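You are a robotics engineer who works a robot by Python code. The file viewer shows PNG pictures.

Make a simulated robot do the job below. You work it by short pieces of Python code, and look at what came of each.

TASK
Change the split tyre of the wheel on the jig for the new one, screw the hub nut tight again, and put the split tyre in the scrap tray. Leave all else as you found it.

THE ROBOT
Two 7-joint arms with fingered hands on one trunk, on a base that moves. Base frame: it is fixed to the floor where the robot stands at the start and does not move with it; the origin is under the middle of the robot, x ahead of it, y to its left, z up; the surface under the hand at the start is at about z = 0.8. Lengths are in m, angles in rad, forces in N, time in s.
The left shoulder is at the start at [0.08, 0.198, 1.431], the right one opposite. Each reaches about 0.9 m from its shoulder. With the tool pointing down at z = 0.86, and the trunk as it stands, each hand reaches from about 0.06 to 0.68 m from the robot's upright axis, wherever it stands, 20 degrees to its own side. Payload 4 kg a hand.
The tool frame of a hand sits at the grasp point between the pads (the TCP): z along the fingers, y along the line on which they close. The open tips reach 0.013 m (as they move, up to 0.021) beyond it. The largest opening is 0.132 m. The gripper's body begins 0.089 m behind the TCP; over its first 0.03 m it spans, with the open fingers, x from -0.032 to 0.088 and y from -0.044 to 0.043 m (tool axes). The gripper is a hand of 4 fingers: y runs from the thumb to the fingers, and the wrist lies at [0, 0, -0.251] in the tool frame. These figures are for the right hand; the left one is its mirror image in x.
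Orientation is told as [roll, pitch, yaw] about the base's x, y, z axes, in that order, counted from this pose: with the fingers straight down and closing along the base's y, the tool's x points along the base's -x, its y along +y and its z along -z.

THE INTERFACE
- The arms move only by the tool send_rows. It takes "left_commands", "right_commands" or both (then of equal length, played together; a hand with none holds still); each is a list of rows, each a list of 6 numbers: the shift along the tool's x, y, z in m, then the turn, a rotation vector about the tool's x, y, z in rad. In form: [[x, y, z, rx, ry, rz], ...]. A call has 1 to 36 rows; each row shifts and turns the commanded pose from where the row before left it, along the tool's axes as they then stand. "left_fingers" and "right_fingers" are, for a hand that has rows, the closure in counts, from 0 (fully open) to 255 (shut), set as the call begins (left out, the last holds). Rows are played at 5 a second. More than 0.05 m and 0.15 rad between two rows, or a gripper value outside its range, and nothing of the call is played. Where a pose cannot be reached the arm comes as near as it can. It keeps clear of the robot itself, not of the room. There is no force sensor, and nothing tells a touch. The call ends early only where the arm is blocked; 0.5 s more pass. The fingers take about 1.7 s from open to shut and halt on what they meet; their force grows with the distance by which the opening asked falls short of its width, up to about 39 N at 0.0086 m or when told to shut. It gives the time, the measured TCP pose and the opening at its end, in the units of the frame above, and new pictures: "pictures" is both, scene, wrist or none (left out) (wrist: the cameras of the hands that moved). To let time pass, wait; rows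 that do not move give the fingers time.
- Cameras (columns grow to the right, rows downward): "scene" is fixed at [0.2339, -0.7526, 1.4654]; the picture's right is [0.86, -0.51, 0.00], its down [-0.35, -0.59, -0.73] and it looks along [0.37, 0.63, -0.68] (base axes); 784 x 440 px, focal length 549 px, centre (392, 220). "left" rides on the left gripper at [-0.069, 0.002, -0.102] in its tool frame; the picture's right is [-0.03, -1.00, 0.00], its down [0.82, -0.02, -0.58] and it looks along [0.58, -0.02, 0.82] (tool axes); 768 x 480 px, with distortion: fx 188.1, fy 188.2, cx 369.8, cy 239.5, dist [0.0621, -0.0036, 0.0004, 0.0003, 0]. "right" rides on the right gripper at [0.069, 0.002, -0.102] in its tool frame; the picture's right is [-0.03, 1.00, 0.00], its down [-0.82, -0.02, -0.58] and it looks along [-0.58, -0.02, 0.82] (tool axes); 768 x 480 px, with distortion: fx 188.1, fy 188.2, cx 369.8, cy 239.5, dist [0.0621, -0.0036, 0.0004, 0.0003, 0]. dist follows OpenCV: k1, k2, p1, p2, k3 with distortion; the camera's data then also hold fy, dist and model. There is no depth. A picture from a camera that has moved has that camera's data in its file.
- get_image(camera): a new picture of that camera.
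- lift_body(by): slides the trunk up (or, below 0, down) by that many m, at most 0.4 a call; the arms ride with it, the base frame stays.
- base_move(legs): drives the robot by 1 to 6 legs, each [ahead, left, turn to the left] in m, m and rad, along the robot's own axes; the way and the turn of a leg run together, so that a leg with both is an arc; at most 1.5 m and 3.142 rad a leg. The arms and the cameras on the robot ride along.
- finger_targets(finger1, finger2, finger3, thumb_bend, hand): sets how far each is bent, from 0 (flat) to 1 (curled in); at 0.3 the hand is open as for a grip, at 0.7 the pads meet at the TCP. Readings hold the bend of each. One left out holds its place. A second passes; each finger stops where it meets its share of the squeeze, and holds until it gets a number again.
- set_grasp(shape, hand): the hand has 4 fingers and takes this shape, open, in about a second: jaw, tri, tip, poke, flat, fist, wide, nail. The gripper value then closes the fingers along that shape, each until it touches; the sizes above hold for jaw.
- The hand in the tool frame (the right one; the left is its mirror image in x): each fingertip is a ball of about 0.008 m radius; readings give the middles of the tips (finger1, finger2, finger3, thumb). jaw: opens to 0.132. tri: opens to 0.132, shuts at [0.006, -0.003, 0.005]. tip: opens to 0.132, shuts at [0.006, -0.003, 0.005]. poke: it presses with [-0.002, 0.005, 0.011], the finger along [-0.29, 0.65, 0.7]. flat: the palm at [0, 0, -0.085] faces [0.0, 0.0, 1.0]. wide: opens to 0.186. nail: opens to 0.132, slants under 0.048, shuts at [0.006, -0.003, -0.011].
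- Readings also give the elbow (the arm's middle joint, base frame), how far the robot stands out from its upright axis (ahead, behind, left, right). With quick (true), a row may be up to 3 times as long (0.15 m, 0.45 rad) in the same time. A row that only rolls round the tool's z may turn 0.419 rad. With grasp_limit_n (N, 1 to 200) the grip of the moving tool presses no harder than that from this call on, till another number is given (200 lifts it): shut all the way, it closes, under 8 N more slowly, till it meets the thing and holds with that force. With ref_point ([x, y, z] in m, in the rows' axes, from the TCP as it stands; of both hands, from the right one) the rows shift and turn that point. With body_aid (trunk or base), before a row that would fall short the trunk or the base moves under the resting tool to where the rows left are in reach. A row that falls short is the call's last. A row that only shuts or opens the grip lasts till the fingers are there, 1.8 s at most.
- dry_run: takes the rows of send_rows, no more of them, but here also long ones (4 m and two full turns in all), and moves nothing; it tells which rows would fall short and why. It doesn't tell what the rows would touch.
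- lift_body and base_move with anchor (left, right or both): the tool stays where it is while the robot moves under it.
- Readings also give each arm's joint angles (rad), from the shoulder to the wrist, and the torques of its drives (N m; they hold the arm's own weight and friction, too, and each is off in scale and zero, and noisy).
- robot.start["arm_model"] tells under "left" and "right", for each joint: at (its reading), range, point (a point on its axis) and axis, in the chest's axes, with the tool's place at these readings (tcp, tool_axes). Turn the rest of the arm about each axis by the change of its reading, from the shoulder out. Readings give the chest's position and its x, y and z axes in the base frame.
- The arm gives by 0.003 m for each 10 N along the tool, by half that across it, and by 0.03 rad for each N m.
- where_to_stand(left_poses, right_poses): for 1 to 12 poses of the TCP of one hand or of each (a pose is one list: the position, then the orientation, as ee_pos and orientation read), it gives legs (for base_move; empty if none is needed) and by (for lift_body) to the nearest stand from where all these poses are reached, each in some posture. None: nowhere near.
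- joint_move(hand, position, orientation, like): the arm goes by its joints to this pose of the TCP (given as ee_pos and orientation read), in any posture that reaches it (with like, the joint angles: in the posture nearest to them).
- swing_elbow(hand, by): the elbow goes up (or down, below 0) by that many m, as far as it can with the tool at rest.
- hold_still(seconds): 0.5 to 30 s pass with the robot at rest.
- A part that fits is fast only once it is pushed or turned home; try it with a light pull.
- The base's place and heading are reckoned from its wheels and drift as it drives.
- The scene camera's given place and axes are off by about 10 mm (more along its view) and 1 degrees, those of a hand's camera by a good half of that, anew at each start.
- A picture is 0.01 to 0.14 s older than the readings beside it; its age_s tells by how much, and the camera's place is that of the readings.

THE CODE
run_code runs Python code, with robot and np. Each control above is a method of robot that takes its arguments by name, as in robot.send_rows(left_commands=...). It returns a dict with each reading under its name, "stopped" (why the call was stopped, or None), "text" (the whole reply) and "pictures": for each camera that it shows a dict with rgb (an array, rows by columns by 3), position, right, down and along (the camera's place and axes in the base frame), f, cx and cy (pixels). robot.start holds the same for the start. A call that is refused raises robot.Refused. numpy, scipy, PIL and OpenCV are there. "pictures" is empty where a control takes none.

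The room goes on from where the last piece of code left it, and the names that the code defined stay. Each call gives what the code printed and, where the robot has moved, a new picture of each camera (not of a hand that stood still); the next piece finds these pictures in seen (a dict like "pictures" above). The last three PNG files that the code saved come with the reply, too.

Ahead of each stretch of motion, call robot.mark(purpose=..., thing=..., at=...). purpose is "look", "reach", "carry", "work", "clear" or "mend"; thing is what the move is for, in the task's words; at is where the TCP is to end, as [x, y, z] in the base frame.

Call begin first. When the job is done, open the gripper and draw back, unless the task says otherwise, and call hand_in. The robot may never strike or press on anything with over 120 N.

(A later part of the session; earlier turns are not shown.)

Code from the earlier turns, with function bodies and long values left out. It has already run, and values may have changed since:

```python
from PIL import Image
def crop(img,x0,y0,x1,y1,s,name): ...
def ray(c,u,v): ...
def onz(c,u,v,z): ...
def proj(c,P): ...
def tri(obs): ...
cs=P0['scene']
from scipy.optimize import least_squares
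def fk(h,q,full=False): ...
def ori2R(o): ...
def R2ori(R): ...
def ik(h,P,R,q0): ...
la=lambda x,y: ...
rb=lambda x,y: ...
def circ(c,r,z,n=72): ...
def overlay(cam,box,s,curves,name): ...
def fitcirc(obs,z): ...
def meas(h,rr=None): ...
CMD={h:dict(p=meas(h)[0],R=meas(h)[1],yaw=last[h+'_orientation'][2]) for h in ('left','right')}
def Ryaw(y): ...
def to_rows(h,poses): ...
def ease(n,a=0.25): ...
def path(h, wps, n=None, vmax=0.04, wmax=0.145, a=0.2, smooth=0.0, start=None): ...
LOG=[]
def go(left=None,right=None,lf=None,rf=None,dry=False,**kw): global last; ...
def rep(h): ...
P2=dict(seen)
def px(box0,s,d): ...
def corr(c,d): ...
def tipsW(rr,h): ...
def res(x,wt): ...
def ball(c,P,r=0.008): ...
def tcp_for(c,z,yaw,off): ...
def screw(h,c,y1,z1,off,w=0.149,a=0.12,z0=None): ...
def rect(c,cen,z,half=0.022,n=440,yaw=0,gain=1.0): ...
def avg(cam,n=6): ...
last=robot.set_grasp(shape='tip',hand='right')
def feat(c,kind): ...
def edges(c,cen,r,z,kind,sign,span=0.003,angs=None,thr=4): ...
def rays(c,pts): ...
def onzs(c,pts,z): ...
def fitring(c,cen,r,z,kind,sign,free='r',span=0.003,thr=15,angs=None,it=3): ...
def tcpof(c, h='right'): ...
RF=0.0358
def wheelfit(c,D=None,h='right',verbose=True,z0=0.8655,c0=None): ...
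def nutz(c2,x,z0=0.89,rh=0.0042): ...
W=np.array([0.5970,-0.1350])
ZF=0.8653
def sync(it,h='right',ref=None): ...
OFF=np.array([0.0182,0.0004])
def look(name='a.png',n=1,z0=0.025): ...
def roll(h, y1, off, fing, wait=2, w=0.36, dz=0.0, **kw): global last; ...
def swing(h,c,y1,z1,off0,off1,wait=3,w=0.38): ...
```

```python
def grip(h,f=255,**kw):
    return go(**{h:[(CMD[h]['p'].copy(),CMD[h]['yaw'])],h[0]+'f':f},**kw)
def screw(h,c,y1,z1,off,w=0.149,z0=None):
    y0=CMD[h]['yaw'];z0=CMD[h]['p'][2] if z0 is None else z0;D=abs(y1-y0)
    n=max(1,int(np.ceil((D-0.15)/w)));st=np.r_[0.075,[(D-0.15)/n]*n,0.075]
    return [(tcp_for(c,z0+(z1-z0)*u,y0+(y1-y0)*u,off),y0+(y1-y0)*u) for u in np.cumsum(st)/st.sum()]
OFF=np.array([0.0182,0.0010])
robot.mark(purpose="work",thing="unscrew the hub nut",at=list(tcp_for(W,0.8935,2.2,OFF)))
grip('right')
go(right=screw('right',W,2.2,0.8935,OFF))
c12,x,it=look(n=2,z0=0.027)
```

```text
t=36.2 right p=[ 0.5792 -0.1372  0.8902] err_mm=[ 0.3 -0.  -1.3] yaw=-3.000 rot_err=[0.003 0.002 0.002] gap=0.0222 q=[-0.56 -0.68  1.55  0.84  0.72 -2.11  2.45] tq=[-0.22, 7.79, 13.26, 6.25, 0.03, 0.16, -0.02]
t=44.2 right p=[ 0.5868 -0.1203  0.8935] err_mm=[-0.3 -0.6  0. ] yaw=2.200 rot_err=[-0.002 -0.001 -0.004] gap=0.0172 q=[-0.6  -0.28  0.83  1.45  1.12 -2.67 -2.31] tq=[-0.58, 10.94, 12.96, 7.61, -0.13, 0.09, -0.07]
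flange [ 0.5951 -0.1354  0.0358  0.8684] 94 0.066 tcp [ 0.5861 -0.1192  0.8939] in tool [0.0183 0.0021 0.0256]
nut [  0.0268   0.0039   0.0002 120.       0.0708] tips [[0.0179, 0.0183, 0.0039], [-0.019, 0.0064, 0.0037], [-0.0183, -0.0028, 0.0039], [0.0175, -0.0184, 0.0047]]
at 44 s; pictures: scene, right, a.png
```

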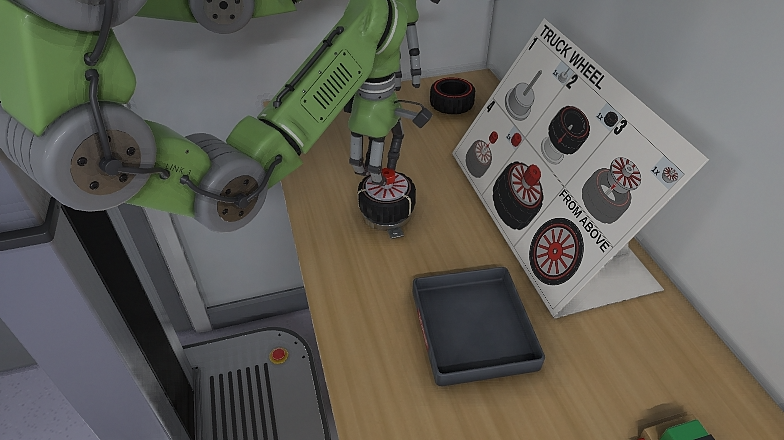

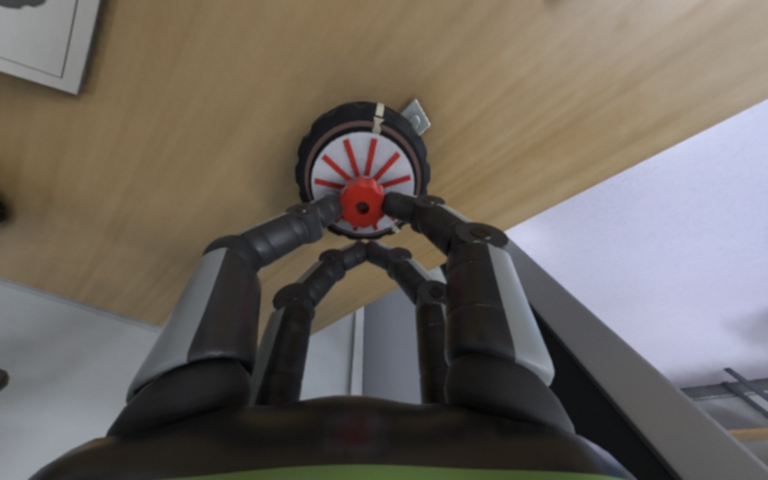

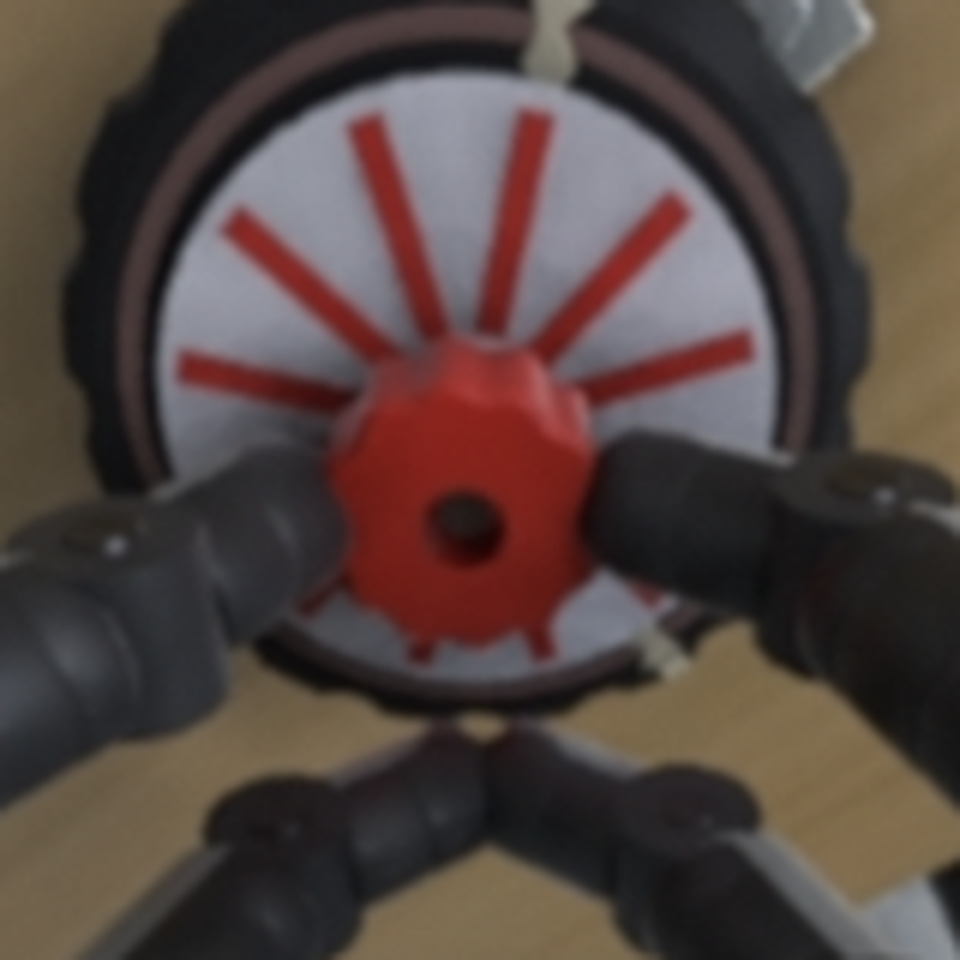

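```python
s12=avg('scene',4)
def cr_(img,box,s): 
    x0,y0,x1,y1=box;return np.array(Image.fromarray(img[y0:y1,x0:x1]).resize(((x1-x0)*s,(y1-y0)*s),Image.BICUBIC))
box=(350,160,425,245)
g=lambda a:np.clip(a.astype(float)*1.6,0,255).astype(np.uint8)
im=np.hstack([g(cr_(cs['rgb'],box,9)),g(cr_(s12['rgb'],box,9))])
for y in range(0,im.shape[0],45): im[y,::4]=(0,255,0)
Image.fromarray(im).save('a.png')
l12=avg('left',3)
Image.fromarray(np.hstack([g(cr_(P2['left']['rgb'],(465,180,620,280),5)),g(cr_(l12['rgb'],(465,180,620,280),5))])).save('b.png')
```

```text
at 44 s; pictures: a.png, b.png
```

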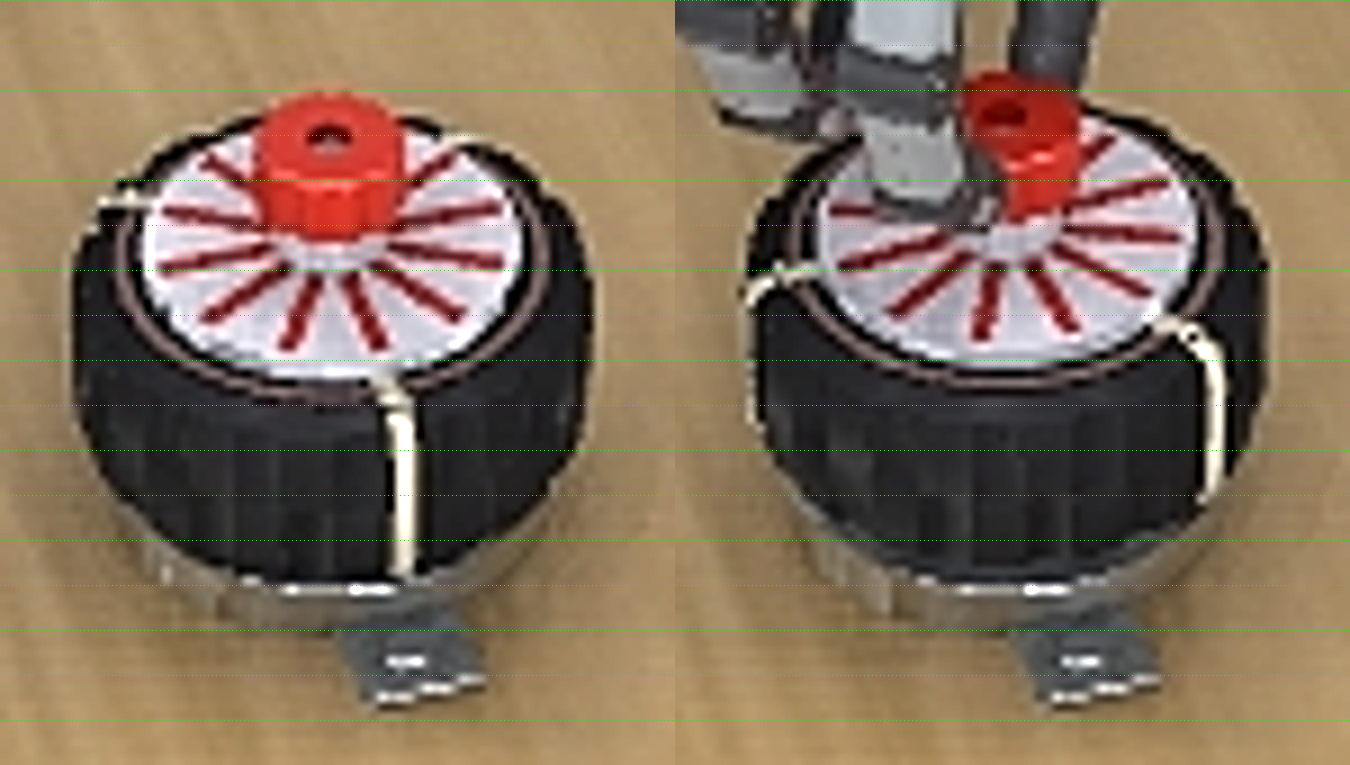

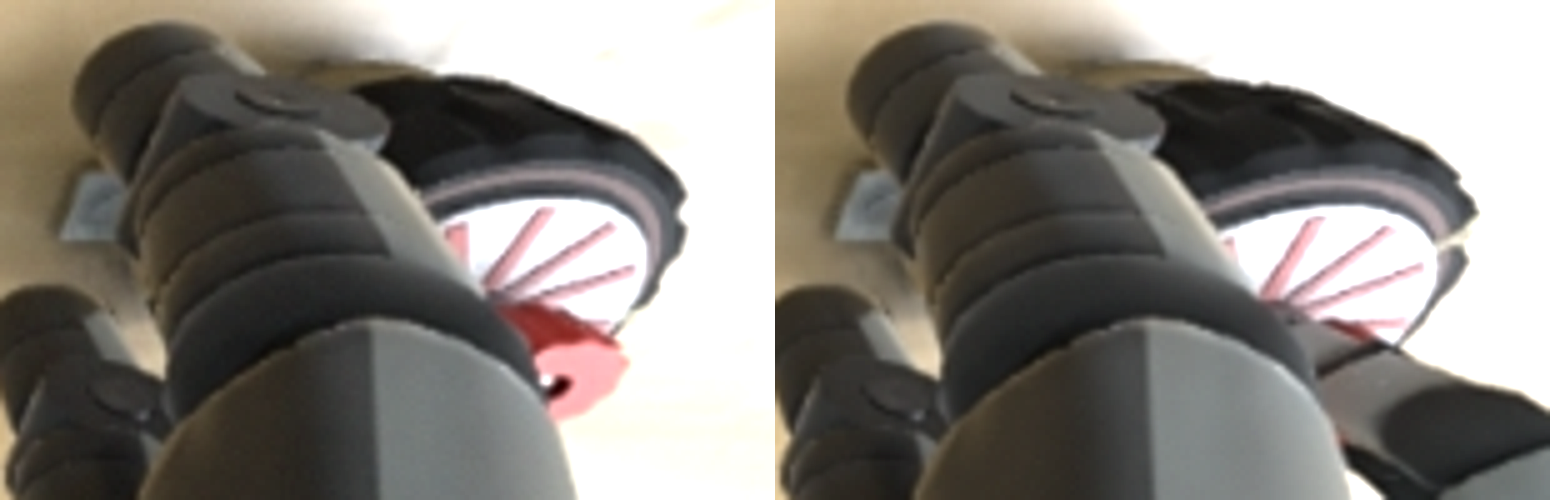

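```python
def swing(h,c,y1,z1,off0,off1,wait=3,w=0.38,zrel=None):
    y0=CMD[h]['yaw'];z0=CMD[h]['p'][2];sg=np.sign(y1-y0)
    p0=CMD[h]['p'].copy()
    if zrel is not None: p0[2]=z0=zrel
    ps=[(p0,y0)]*wait
    st=[0.07,0.13,0.149];y=y0
    for i,d in enumerate(st):
        y+=sg*d;u=(i+1)/3;ps.append((tcp_for(c,z0+(z1-z0)*u,y,off0*(1-u)),y))
    rem=abs(y1-y0)-2*sum(st);n=int(np.ceil((rem-0.5)/w));mid=[0.25]+[(rem-0.5)/n]*n+[0.25]
    p=ps[-1][0]
    for d in mid: y+=sg*d;ps.append((p,y))
    for i,d in enumerate(st[::-1]):
        y+=sg*d;u=[0.4,0.8,1][i];ps.append((tcp_for(c,z1,y,off1*u),y))
    return ps
robot.mark(purpose="reach",thing="hub nut, for the next stroke",at=list(tcp_for(W,0.8912,-3.0,OFF)))
go(right=swing('right',W,-3.0,0.8912,OFF,OFF,zrel=0.8905),rf=168)
c13,x,it=look(n=1,z0=0.027,name='a.png')
assert abs(it[0]-0.0182)<0.0025 and abs(it[1])<0.004
robot.mark(purpose="work",thing="unscrew the hub nut",at=list(tcp_for(W,0.893,2.2,OFF)))
grip('right')
go(right=screw('right',W,2.2,0.893,OFF))
c14,x,it=look(n=2,z0=0.028,name='b.png')
```

```text
t=49.1 right p=[ 0.5778 -0.1359  0.8913] err_mm=[-1.   0.7  0.1] yaw=-3.000 rot_err=[ 0.001  0.002 -0.   ] gap=0.0451 q=[-0.56 -0.74  1.67  0.76  0.71 -2.09  2.44] tq=[0.09, 7.83, 12.85, 6.38, 0.09, 0.07, 0.05]
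flange [ 0.5974 -0.1347  0.0358  0.8651] 104 0.074 tcp [ 0.5784 -0.1354  0.892 ] in tool [0.0189 0.002  0.0269]
nut [  0.0269   0.0039   0.0002 120.       0.0847] tips [[0.0176, 0.0311, 0.0054], [-0.0172, 0.0305, 0.0048], [-0.0184, -0.0299, 0.0045], [0.0178, -0.0295, 0.0053]]
t=50.6 right p=[ 0.5783 -0.1365  0.8912] err_mm=[-0.5  0.1  0. ] yaw=-3.000 rot_err=[ 0.001  0.002 -0.   ] gap=0.0215 q=[-0.56 -0.73  1.67  0.75  0.71 -2.09  2.44] tq=[-0.32, 7.69, 12.99, 6.67, -0.04, 0.05, -0.01]
t=58.2 right p=[ 0.5861 -0.1193  0.895 ] err_mm=[-1.   0.4  2. ] yaw=2.200 rot_err=[-0.001  0.001  0.001] gap=0.0171 q=[-0.6  -0.35  0.97  1.35  1.04 -2.57 -2.4 ] tq=[-0.06, 11.38, 13.6, 7.89, -0.04, -0.06, -0.07]
flange [ 0.597  -0.1347  0.0358  0.8661] 93 0.086 tcp [ 0.588  -0.1184  0.8937] in tool [0.0185 0.0024 0.0276]
nut [  0.0275   0.004    0.0002 120.       0.0864] tips [[0.0175, 0.0207, 0.0039], [-0.0184, 0.0043, 0.003], [-0.0178, -0.0044, 0.003], [0.0173, -0.017, 0.0041]]
at 58 s; pictures: scene, a.png, b.png
```

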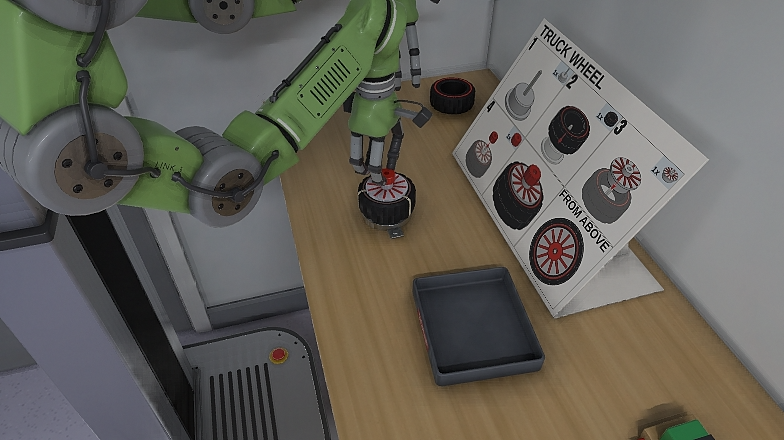

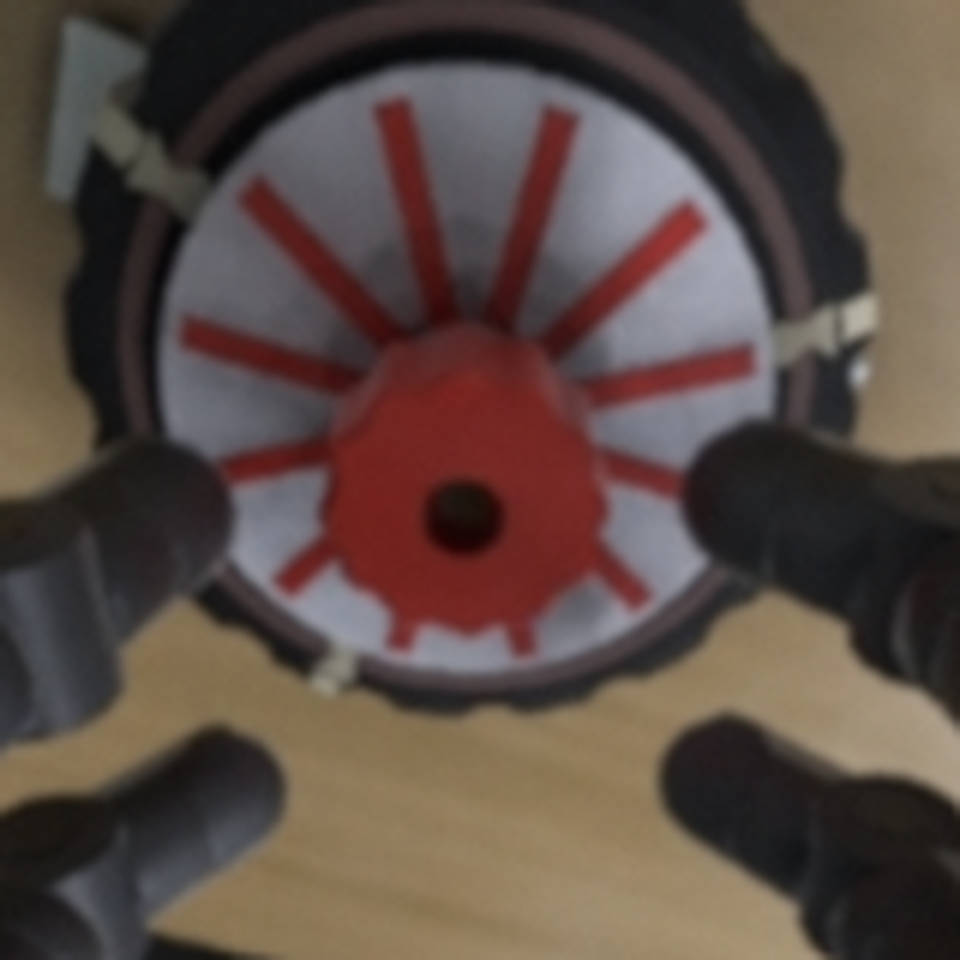

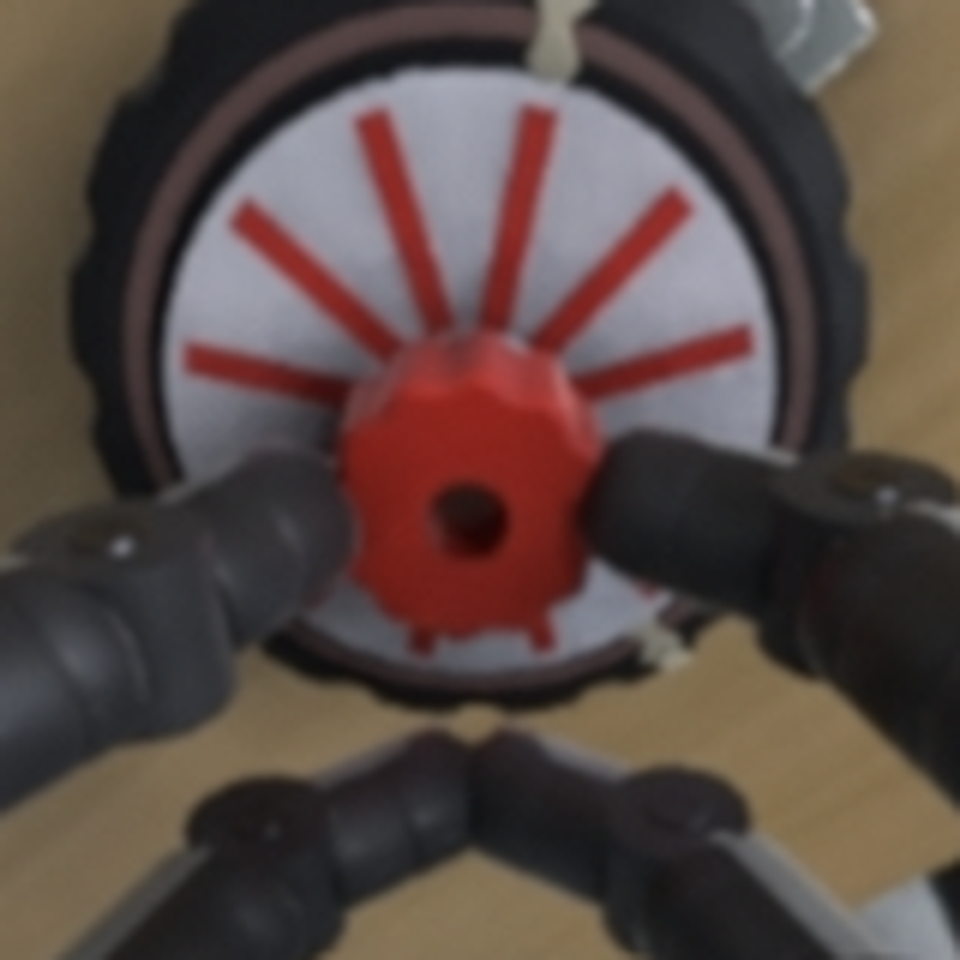

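```python
ANG=np.radians(np.linspace(-200,-40,70))
xs0,ne,md,E0=fitring(cs,onz(cs,386.5,187,ZF)[:2],RF,ZF,'lum',-1,free='r',span=0.004,angs=ANG)
print(xs0,ne,md)
def lift_scene(c=None):
    c=c or avg('scene',3)
    E=edges(c,xs0[:2],xs0[2],ZF+0.001,'lum',-1,0.006,np.radians(np.linspace(-150,-80,40)),15)
    f=lambda v:(np.linalg.norm(onzs(c,E,v[0])[:,:2]-xs0[:2],axis=1)-xs0[2])*1000
    s=least_squares(f,[ZF],loss='cauchy',f_scale=0.3,x_scale=1e-3);return round((s.x[0]-ZF)*1000,2)
print('lift mm: start',lift_scene(cs),'s12',lift_scene(s12),'now',lift_scene())
```

```text
[ 0.5943 -0.1317  0.0353  0.8653] 67 0.34779089716547446
lift mm: start 0.15 s12 3.0 now 1.51
at 58 s; pictures: none, as the robot has not moved
```

```python
OFF=np.array([0.0182,0.0012])
def stroke(nrel,lift):
    zg=ZF+nrel-0.0028
    robot.mark(purpose="reach",thing="hub nut, for the next stroke",at=list(tcp_for(W,zg,-3.0,OFF)))
    go(right=swing('right',W,-3.0,zg,OFF,OFF,zrel=CMD['right']['p'][2]-lift/1000),rf=168)
    c,x,it=look(n=1,z0=nrel,name='a.png')
    assert abs(it[0]-0.0182)<0.0025 and abs(it[1])<0.004
    robot.mark(purpose="work",thing="unscrew the hub nut",at=list(tcp_for(W,zg+0.002,2.2,OFF)))
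    grip('right')
    go(right=screw('right',W,2.2,zg+0.002,OFF))
    c,x,it=look(n=2,z0=nrel+0.001,name='b.png');print('lift',lift_scene());return c
c15=stroke(0.0278,1.5)
```

```text
t=63.1 right p=[ 0.5793 -0.136   0.8932] err_mm=[0.5 0.4 2.9] yaw=-3.000 rot_err=[ 0.    -0.002 -0.007] gap=0.0453 q=[-0.56 -0.74  1.68  0.75  0.71 -2.09  2.44] tq=[-0.18, 7.75, 12.85, 5.77, -0.07, 0.14, -0.08]
flange [ 0.5978 -0.1355  0.0358  0.865 ] 105 0.057 tcp [ 0.5795 -0.1362  0.8934] in tool [0.0182 0.0018 0.0284]
nut [  0.0279   0.004    0.0004 120.       0.0612] tips [[0.0178, 0.031, 0.0052], [-0.018, 0.0297, 0.0047], [-0.0186, -0.0298, 0.005], [0.0192, -0.0318, 0.0045]]
t=64.6 right p=[ 0.5793 -0.1361  0.8931] err_mm=[0.5 0.3 2.8] yaw=-3.000 rot_err=[ 0.    -0.002 -0.005] gap=0.0225 q=[-0.56 -0.74  1.68  0.75  0.71 -2.09  2.44] tq=[-0.21, 7.54, 13.18, 6.31, 0.03, 0.12, -0.02]
t=72.3 right p=[ 0.5869 -0.1186  0.8947] err_mm=[-0.4  1.   2.4] yaw=2.200 rot_err=[0.003 0.006 0.001] gap=0.0156 q=[-0.6  -0.35  0.98  1.33  1.05 -2.58 -2.39] tq=[-0.19, 12.05, 14.82, 7.84, -0.23, -0.07, -0.04]
flange [ 0.5962 -0.1366  0.0358  0.8666] 95 0.081 tcp [ 0.5875 -0.1196  0.8958] in tool [0.019  0.0027 0.0292]
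nut [  0.0282   0.004    0.0002 120.       0.0806] tips [[0.0178, 0.0199, 0.005], [-0.0177, 0.005, 0.004], [-0.0174, -0.0022, 0.0038], [0.0193, -0.0171, 0.0036]]
lift 0.96
at 72 s; pictures: scene, a.png, b.png
```

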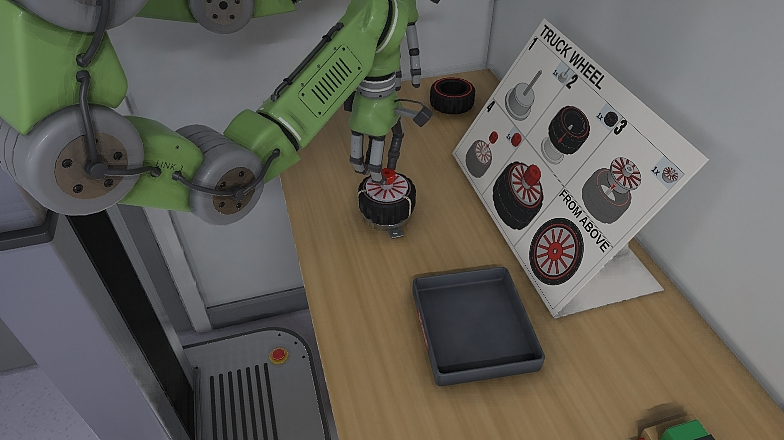

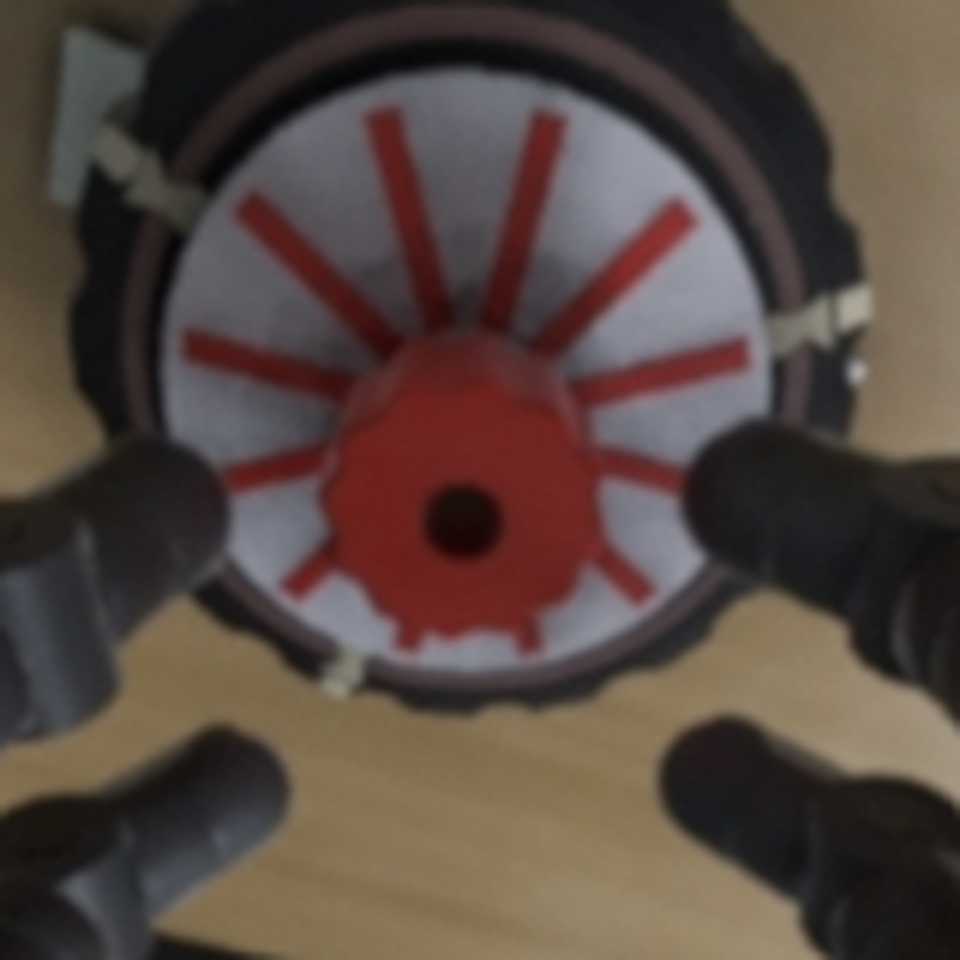

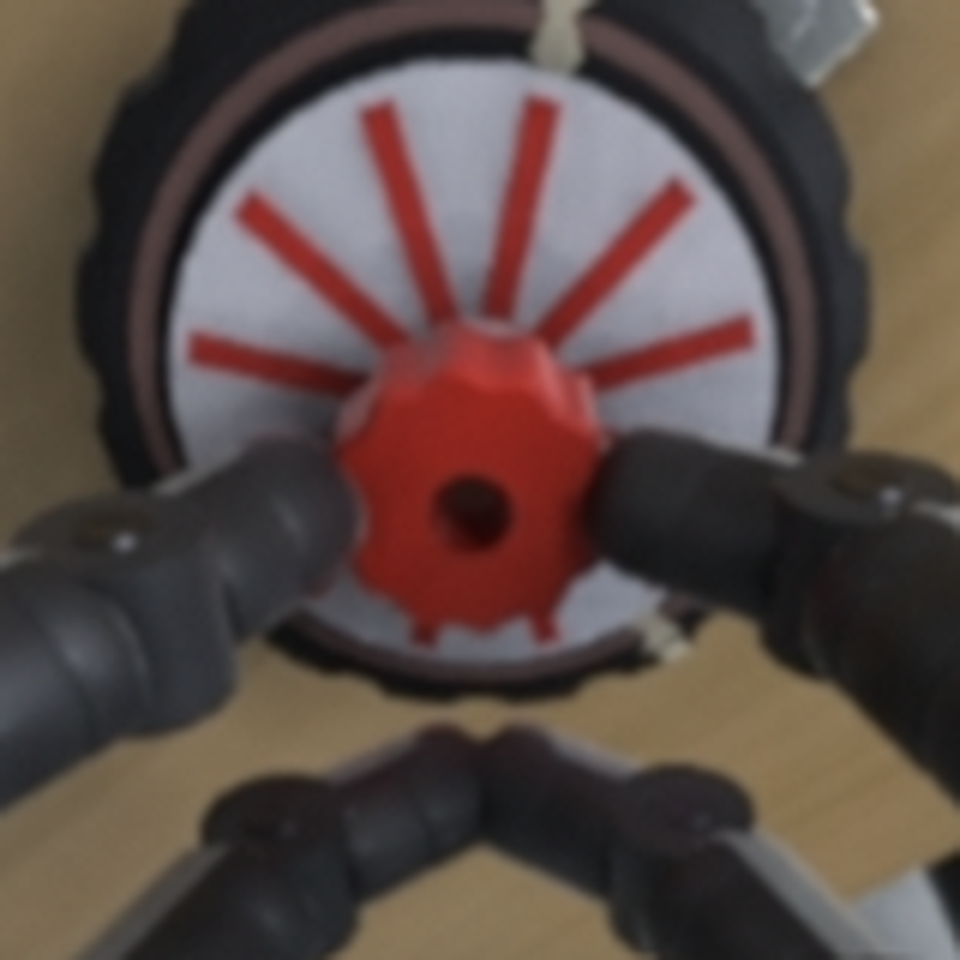

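```python
def stroke(nrel,lift,rise=0.0028):
    zg=ZF+nrel-0.0028
    robot.mark(purpose="reach",thing="hub nut, for the next stroke",at=list(tcp_for(W,zg,-3.0,OFF)))
    go(right=swing('right',W,-3.0,zg,OFF,OFF,zrel=CMD['right']['p'][2]-lift/1000),rf=168)
    c,x,it=look(n=1,z0=nrel,name='a.png');print('rest lift',lift_scene())
    assert abs(it[0]-0.0182)<0.0025 and abs(it[1])<0.004
    robot.mark(purpose="work",thing="unscrew the hub nut",at=list(tcp_for(W,zg+rise,2.2,OFF)))
    grip('right')
    go(right=screw('right',W,2.2,CMD['right']['p'][2]+rise,OFF))
    c,x,it=look(n=2,z0=nrel+0.001,name='b.png');L=lift_scene();print('lift',L)
    sync(it,ref=np.r_[W,ZF+L/1000]);return c,L
sync(np.array([0.019,0.0027,0.0292]),ref=np.r_[W,ZF+0.001])
c16,L=stroke(0.0289,1.0)
```

```text
sync by mm [0.7 1.5 3.2]
t=77.3 right p=[ 0.577  -0.1351  0.8924] err_mm=[-1.8  1.3  1. ] yaw=-3.000 rot_err=[-0.002 -0.    -0.002] gap=0.0449 q=[-0.56 -0.74  1.68  0.76  0.71 -2.1   2.44] tq=[-0.5, 7.31, 13.22, 6.68, 0.0, 0.01, -0.02]
flange [ 0.5974 -0.1349  0.0358  0.8648] 105 0.062 tcp [ 0.5772 -0.1354  0.893 ] in tool [0.0202 0.0022 0.0281]
nut [  0.0288   0.004    0.0002 120.       0.0488] tips [[0.018, 0.0309, 0.0052], [-0.018, 0.0297, 0.005], [-0.0184, -0.0299, 0.0051], [0.0196, -0.0299, 0.0053]]
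rest lift 0.16
t=78.8 right p=[ 0.577  -0.1351  0.8925] err_mm=[-1.8  1.3  1.1] yaw=-3.000 rot_err=[-0.002 -0.    -0.001] gap=0.0214 q=[-0.56 -0.74  1.68  0.76  0.71 -2.1   2.44] tq=[-0.07, 7.51, 13.13, 6.4, 0.09, 0.1, -0.02]
t=86.8 right p=[ 0.5855 -0.1211  0.8955] err_mm=[-1.8 -1.5  1.3] yaw=2.200 rot_err=[ 0.006  0.001 -0.003] gap=0.0167 q=[-0.59 -0.36  0.97  1.35  1.05 -2.57 -2.4 ] tq=[1.0, 9.39, 12.92, 6.46, -0.66, -0.55, -0.04]
flange [ 0.5955 -0.1369  0.0358  0.8665] 94 0.135 tcp [ 0.5858 -0.1201  0.894 ] in tool [0.0194 0.0021 0.0274]
nut [  0.0259   0.004    0.0006 120.       0.0638] tips [[0.0178, 0.0202, 0.0051], [-0.0175, 0.005, 0.0042], [-0.0186, -0.0034, 0.0047], [0.0197, -0.0167, 0.0033]]
lift -1.51
sync by mm [ 0.   1.5 -3. ]
at 87 s; pictures: scene, a.png, b.png
```

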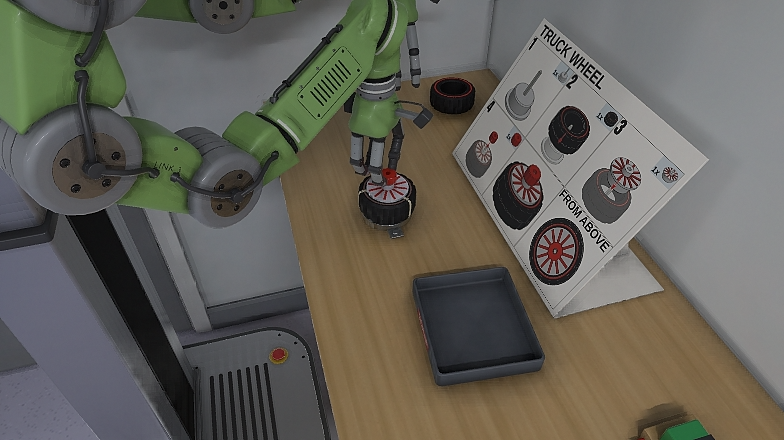

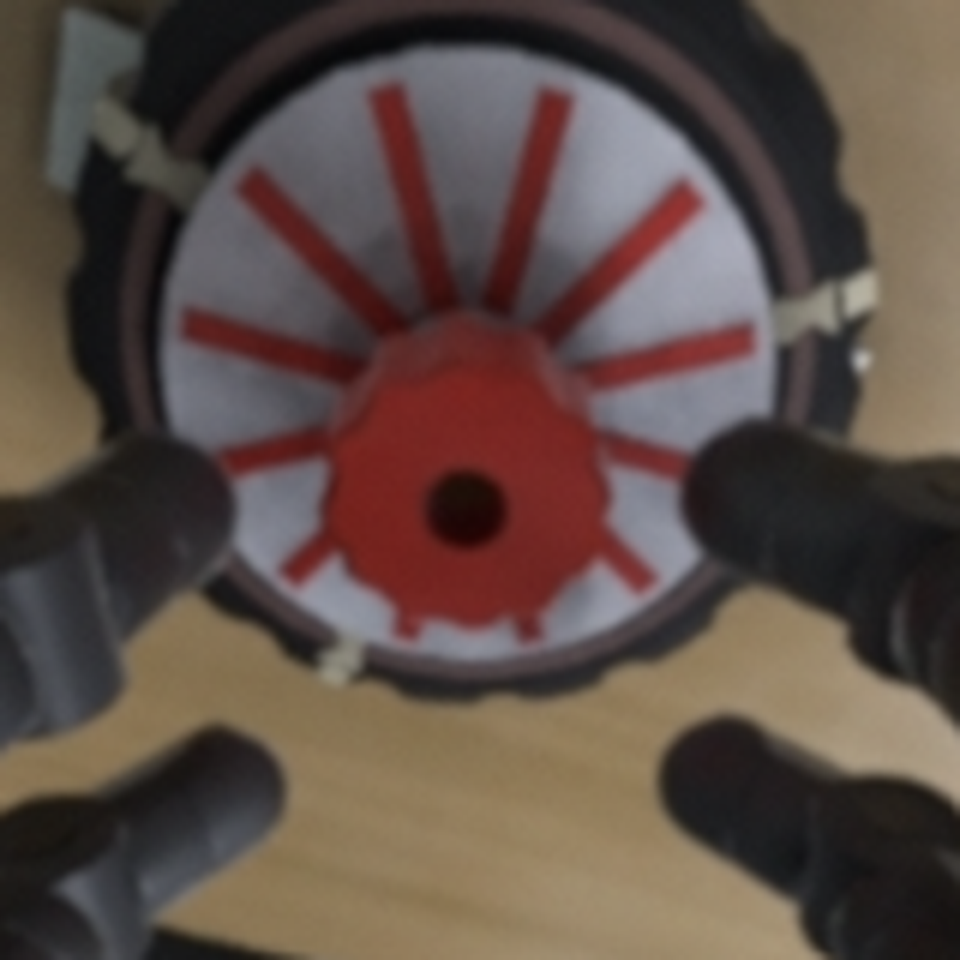

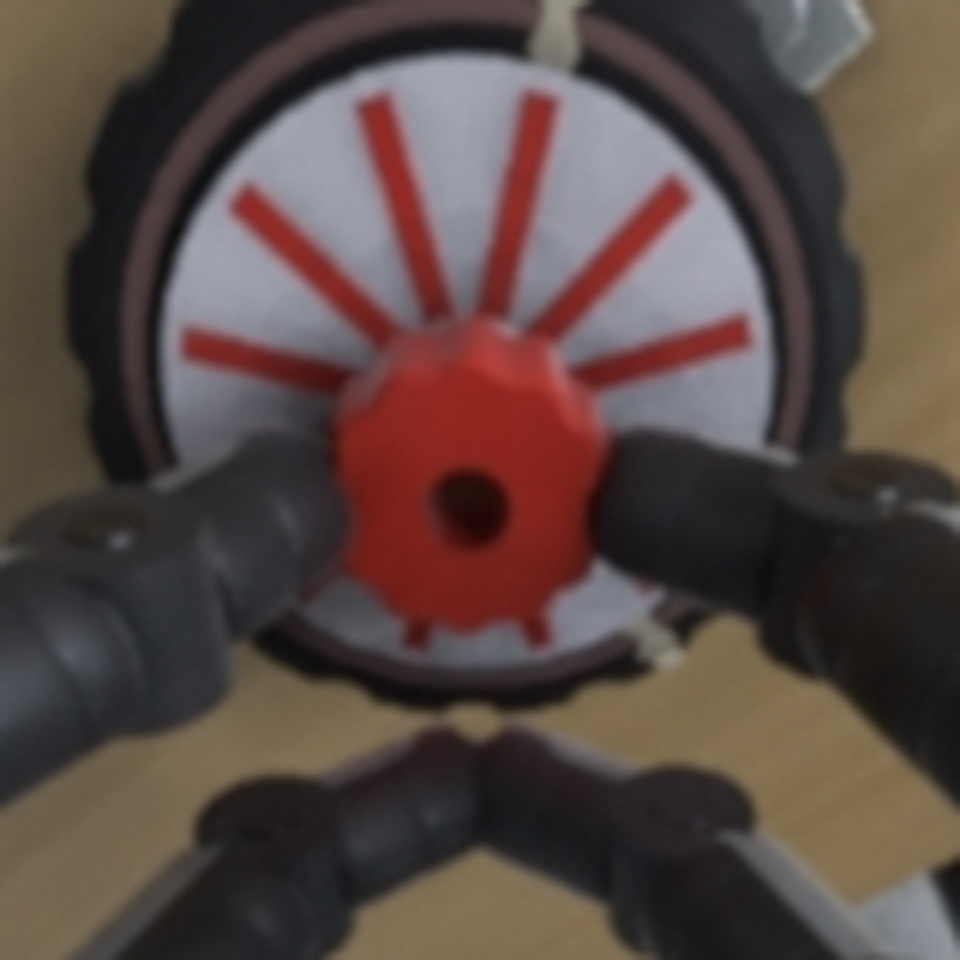

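```python
def truep(c,h='right'):
    return (tcpof(c,h)[0]+meas(h)[0])/2
CMD['right']['p']=truep(c16)
tg=tcp_for(W,CMD['right']['p'][2]+0.002,2.2,np.array([0.0203,0.0022]))
print(tg-CMD['right']['p'])
robot.mark(purpose="work",thing="unscrew the hub nut",at=list(tg))
go(right=path('right',[(*tg,2.2)],n=2))
c17,x,it=look(n=2,z0=0.03,name='b.png');print('lift',lift_scene())
```

```text
[0.0012 0.0033 0.002 ]
t=87.7 right p=[ 0.5872 -0.1197  0.8957] err_mm=[ 0.4 -2.4 -1.1] yaw=2.200 rot_err=[ 0.005  0.004 -0.009] gap=0.0167 q=[-0.6  -0.35  0.98  1.34  1.05 -2.58 -2.38] tq=[-0.25, 11.41, 14.45, 7.75, 0.06, 0.06, -0.02]
flange [ 0.597  -0.1366  0.0358  0.8683] 92 0.078 tcp [ 0.5878 -0.1191  0.8964] in tool [0.0198 0.0027 0.0281]
nut [  0.0278   0.0039   0.     120.       0.0897] tips [[0.018, 0.0202, 0.0038], [-0.0175, 0.005, 0.0042], [-0.0186, -0.0034, 0.0047], [0.0191, -0.017, 0.0039]]
lift 2.63
at 88 s; pictures: scene, b.png
```

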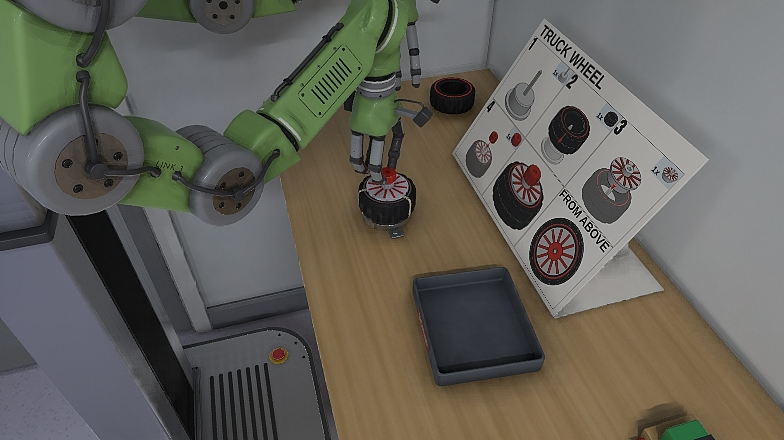

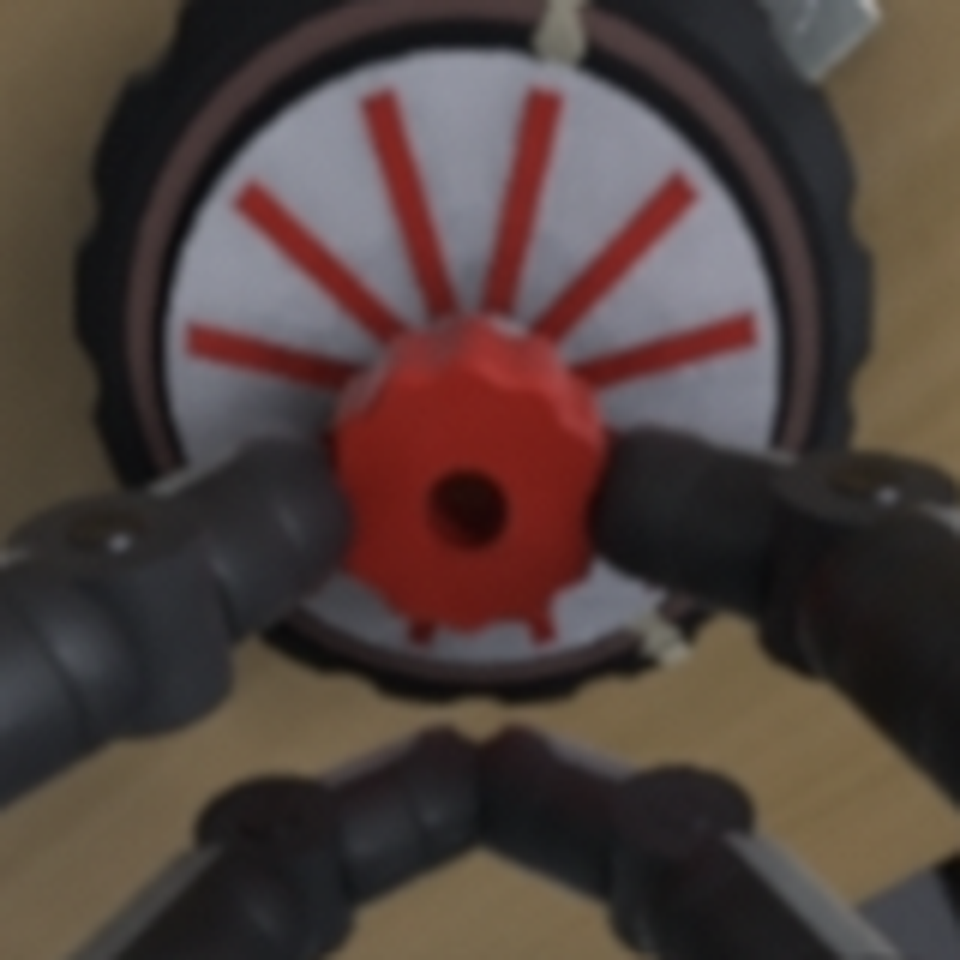

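```python
for r in LOG:
    q=np.array(r['right_joint angles']);A=np.array(r['chest axes']).T;cp=np.array(r['chest position'])
    p,R=fk('right',q);pw=cp+A@p
    print(r['time'],'chest',cp,r['trunk travel left (down, up)'],'fk-read mm',((pw-r['right_ee_pos'])*1000).round(1),'ori',r['right_orientation'],'base',r['robot x, y, heading'])
print(LOG[-1]['text'])
```

```text
7.8 chest [ 0.217  -0.0277  1.3735] [-0.77, 0.07] fk-read mm [-0.2  2.   0.9] ori [0.001, 0.0, -1.75] base [0.2182, -0.0276, -0.264]
10.3 chest [ 0.216  -0.0284  1.3705] [-0.783, 0.057] fk-read mm [-1.5  0.1  0.2] ori [-0.001, -0.005, -3.103] base [0.2182, -0.0276, -0.264]
11.4 chest [ 0.216  -0.0291  1.365 ] [-0.772, 0.068] fk-read mm [-0.7 -0.3  0.1] ori [0.001, -0.003, -3.097] base [0.2182, -0.0276, -0.264]
13.3 chest [ 0.2159 -0.0292  1.365 ] [-0.772, 0.068] fk-read mm [ 0.7 -0.3 -0.2] ori [0.001, -0.003, -3.097] base [0.2182, -0.0276, -0.264]
15.3 chest [ 0.2185 -0.0287  1.3647] [-0.772, 0.068] fk-read mm [1.1 0.7 0.7] ori [0.003, -0.001, -2.3] base [0.2182, -0.0276, -0.264]
18.0 chest [ 0.2157 -0.0295  1.3654] [-0.772, 0.068] fk-read mm [ 0.1 -0.7  0.4] ori [0.001, -0.001, -2.298] base [0.2182, -0.0276, -0.264]
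19.7 chest [ 0.216  -0.0279  1.3658] [-0.772, 0.068] fk-read mm [-0.4  0.3  1.6] ori [0.001, -0.002, -2.298] base [0.2182, -0.0276, -0.264]
23.2 chest [ 0.2173 -0.0273  1.3561] [-0.772, 0.068] fk-read mm [-0.3  1.4 -0.4] ori [0.001, -0.005, -0.297] base [0.2182, -0.0276, -0.264]
28.7 chest [ 0.2161 -0.0268  1.3523] [-0.766, 0.074] fk-read mm [-0.9  1.8  1. ] ori [0.003, 0.003, 2.253] base [0.2182, -0.0276, -0.264]
34.5 chest [ 0.2156 -0.0298  1.3484] [-0.762, 0.078] fk-read mm [-0.7 -1.9  1.5] ori [-0.002, 0.002, -3.0] base [0.2182, -0.0276, -0.264]
36.2 chest [ 0.2158 -0.0299  1.3484] [-0.757, 0.083] fk-read mm [-1.2 -0.3  1.8] ori [-0.003, -0.002, -2.998] base [0.2182, -0.0276, -0.264]
44.2 chest [ 0.2174 -0.0286  1.3359] [-0.757, 0.083] fk-read mm [-1.1  0.6  0.5] ori [0.0, 0.002, 2.196] base [0.2182, -0.0276, -0.264]
49.1 chest [ 0.2156 -0.0276  1.3361] [-0.746, 0.094] fk-read mm [-1.9  0.   0.4] ori [-0.001, -0.002, -3.0] base [0.2182, -0.0276, -0.264]
50.6 chest [ 0.2156 -0.0277  1.3361] [-0.745, 0.095] fk-read mm [-0.9  1.3  1.7] ori [-0.001, -0.002, -3.0] base [0.2182, -0.0276, -0.264]
58.2 chest [ 0.2161 -0.0276  1.3361] [-0.745, 0.095] fk-read mm [-0.9  0.4  0.5] ori [0.001, 0.0, 2.201] base [0.2182, -0.0276, -0.264]
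63.1 chest [ 0.2156 -0.0276  1.3361] [-0.745, 0.095] fk-read mm [-2.   0.6  0.8] ori [0.0, 0.002, -3.007] base [0.2182, -0.0276, -0.264]
64.6 chest [ 0.2156 -0.0277  1.3361] [-0.745, 0.095] fk-read mm [-2.2  0.3  0.9] ori [0.0, 0.002, -3.005] base [0.2182, -0.0276, -0.264]
72.3 chest [ 0.216  -0.0277  1.3357] [-0.745, 0.095] fk-read mm [-2.1 -0.1  0.8] ori [0.003, -0.006, 2.201] base [0.2182, -0.0276, -0.264]
77.3 chest [ 0.2154 -0.0283  1.3351] [-0.745, 0.095] fk-read mm [-2.1 -1.3  0.3] ori [0.002, 0.0, -3.002] base [0.2182, -0.0276, -0.264]
78.8 chest [ 0.2154 -0.0284  1.3351] [-0.745, 0.095] fk-read mm [-2.2 -0.9  0.2] ori [0.002, 0.0, -3.001] base [0.2182, -0.0276, -0.264]
86.8 chest [ 0.2156 -0.0278  1.3351] [-0.745, 0.095] fk-read mm [-1.4 -0.4 -1.7] ori [-0.003, -0.005, 2.197] base [0.2182, -0.0276, -0.264]
87.7 chest [ 0.2158 -0.0284  1.3351] [-0.745, 0.095] fk-read mm [-2.2  0.5 -0.5] ori [0.0, -0.006, 2.191] base [0.2182, -0.0276, -0.264]
time: 87.7
left_ee_pos: [0.7373, 0.0724, 0.96]
left_orientation: [-0.001, 0.001, -0.261]
left_finger_gap: 0.1317
left_shape: jaw
left_bend: [0.3, 0.3, 0.3, 0.3]
left_fingertips: [[-0.0175, 0.0738, 0.0054], [0.0186, 0.074, 0.0048], [0.0185, -0.0743, 0.0053], [-0.0173, -0.0743, 0.0056]]
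left_joint angles: [0.087, -0.379, 1.466, 0.862, 2.124, 2.543, -2.676]
left_joint torques: [2.26, 7.51, 12.72, 4.94, 0.04, -0.1, -0.03]
left_elbow: [0.4415, 0.1239, 1.1352]
right_ee_pos: [0.5872, -0.1197, 0.8957]
right_orientation: [0.0, -0.006, 2.191]
right_finger_gap: 0.0167
right_shape: tip
right_bend: [0.63, 0.72, 0.72, 0.63]
right_fingertips: [[0.018, 0.0202, 0.0038], [-0.0175, 0.005, 0.0042], [-0.0186, -0.0034, 0.0047], [0.0191, -0.017, 0.0039]]
right_joint angles: [-0.595, -0.353, 0.981, 1.337, 1.052, -2.58, -2.381]
right_joint torques: [-0.25, 11.41, 14.45, 7.75, 0.06, 0.06, -0.02]
right_elbow: [0.3049, -0.2176, 1.0629]
right joints allow a turn about the tool's z of: [5.585, -0.873]
trunk travel left (down, up): [-0.745, 0.095]
robot x, y, heading: [0.2182, -0.0276, -0.264]
stands out: [0.575, 0.275, 0.316, 0.31]
chest position: [0.2158, -0.0284, 1.3351]
chest axes: [[0.9658, -0.2595, -0.0019], [0.2595, 0.9658, -0.0004], [0.0019, -0.0001, 1.0]]
at 88 s; pictures: none, as the robot has not moved
```

```python
CMD['right']['p']=truep(c17)
OFF=np.array([0.0182,0.0018])
def stroke(nrel,lift,rise=0.0028,y0=-3.0,y1=2.2):
    zg=ZF+nrel-0.0025
    robot.mark(purpose="reach",thing="hub nut, for the next stroke",at=list(tcp_for(W,zg,y0,OFF)))
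    go(right=swing('right',W,y0,zg,OFF,OFF,zrel=CMD['right']['p'][2]-lift/1000),rf=168)
    c,x,it=look(n=1,z0=nrel,name='a.png')
    assert abs(it[0]-0.0182)<0.004 and abs(it[1])<0.005
    sync(it);tg=tcp_for(W,zg,y0,OFF)
    robot.mark(purpose="work",thing="unscrew the hub nut",at=list(tcp_for(W,zg+rise,y1,OFF)))
    go(right=[(tg,y0)]*4,rf=255)
    go(right=screw('right',W,y1,zg+rise,OFF))
    c,x,it=look(n=2,z0=nrel+0.001,name='b.png');L=lift_scene();print('lift',L)
    return c,L
c18,L=stroke(0.0299,2.0)
```

```text
t=92.5 right p=[ 0.576  -0.1361  0.8929] err_mm=[-2.7 -0.3  0.2] yaw=-3.000 rot_err=[-0.001  0.002 -0.005] gap=0.0453 q=[-0.56 -0.74  1.68  0.75  0.71 -2.09  2.45] tq=[0.24, 7.99, 13.07, 6.23, 0.07, -0.01, 0.03]
flange [ 0.5974 -0.1352  0.0358  0.8637] 107 0.093 tcp [ 0.5776 -0.1341  0.8919] in tool [0.0195 0.0038 0.0282]
nut [  0.03     0.004    0.0002 120.       0.0757] tips [[0.0178, 0.0301, 0.0058], [-0.0188, 0.03, 0.0054], [-0.0182, -0.0301, 0.0044], [0.0175, -0.03, 0.0055]]
sync by mm [-1.6  1.8  0.8]
t=93.8 right p=[ 0.5788 -0.1353  0.8921] err_mm=[ 0.1  0.5 -0.6] yaw=-3.000 rot_err=[-0.001  0.001 -0.003] gap=0.0229 q=[-0.56 -0.73  1.68  0.74  0.71 -2.09  2.44] tq=[-0.2, 7.29, 12.79, 6.18, -0.11, 0.02, -0.08]
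t=101.4 right p=[ 0.5887 -0.121   0.898 ] err_mm=[ 1.  -1.8  2.5] yaw=2.200 rot_err=[-0.001 -0.001 -0.001] gap=0.0173 q=[-0.59 -0.35  0.98  1.34  1.05 -2.59 -2.39] tq=[0.53, 9.67, 12.36, 6.11, -0.04, 0.06, -0.05]
flange [ 0.5977 -0.1345  0.0358  0.8659] 86 0.076 tcp [ 0.5904 -0.1187  0.8984] in tool [0.0171 0.0035 0.0324]
nut [  0.0343   0.004    0.0008 120.       0.1131] tips [[0.0182, 0.0196, 0.0044], [-0.0182, 0.0038, 0.0036], [-0.0181, -0.0039, 0.0037], [0.0178, -0.0173, 0.0031]]
lift 0.73
at 101 s; pictures: scene, a.png, b.png
```

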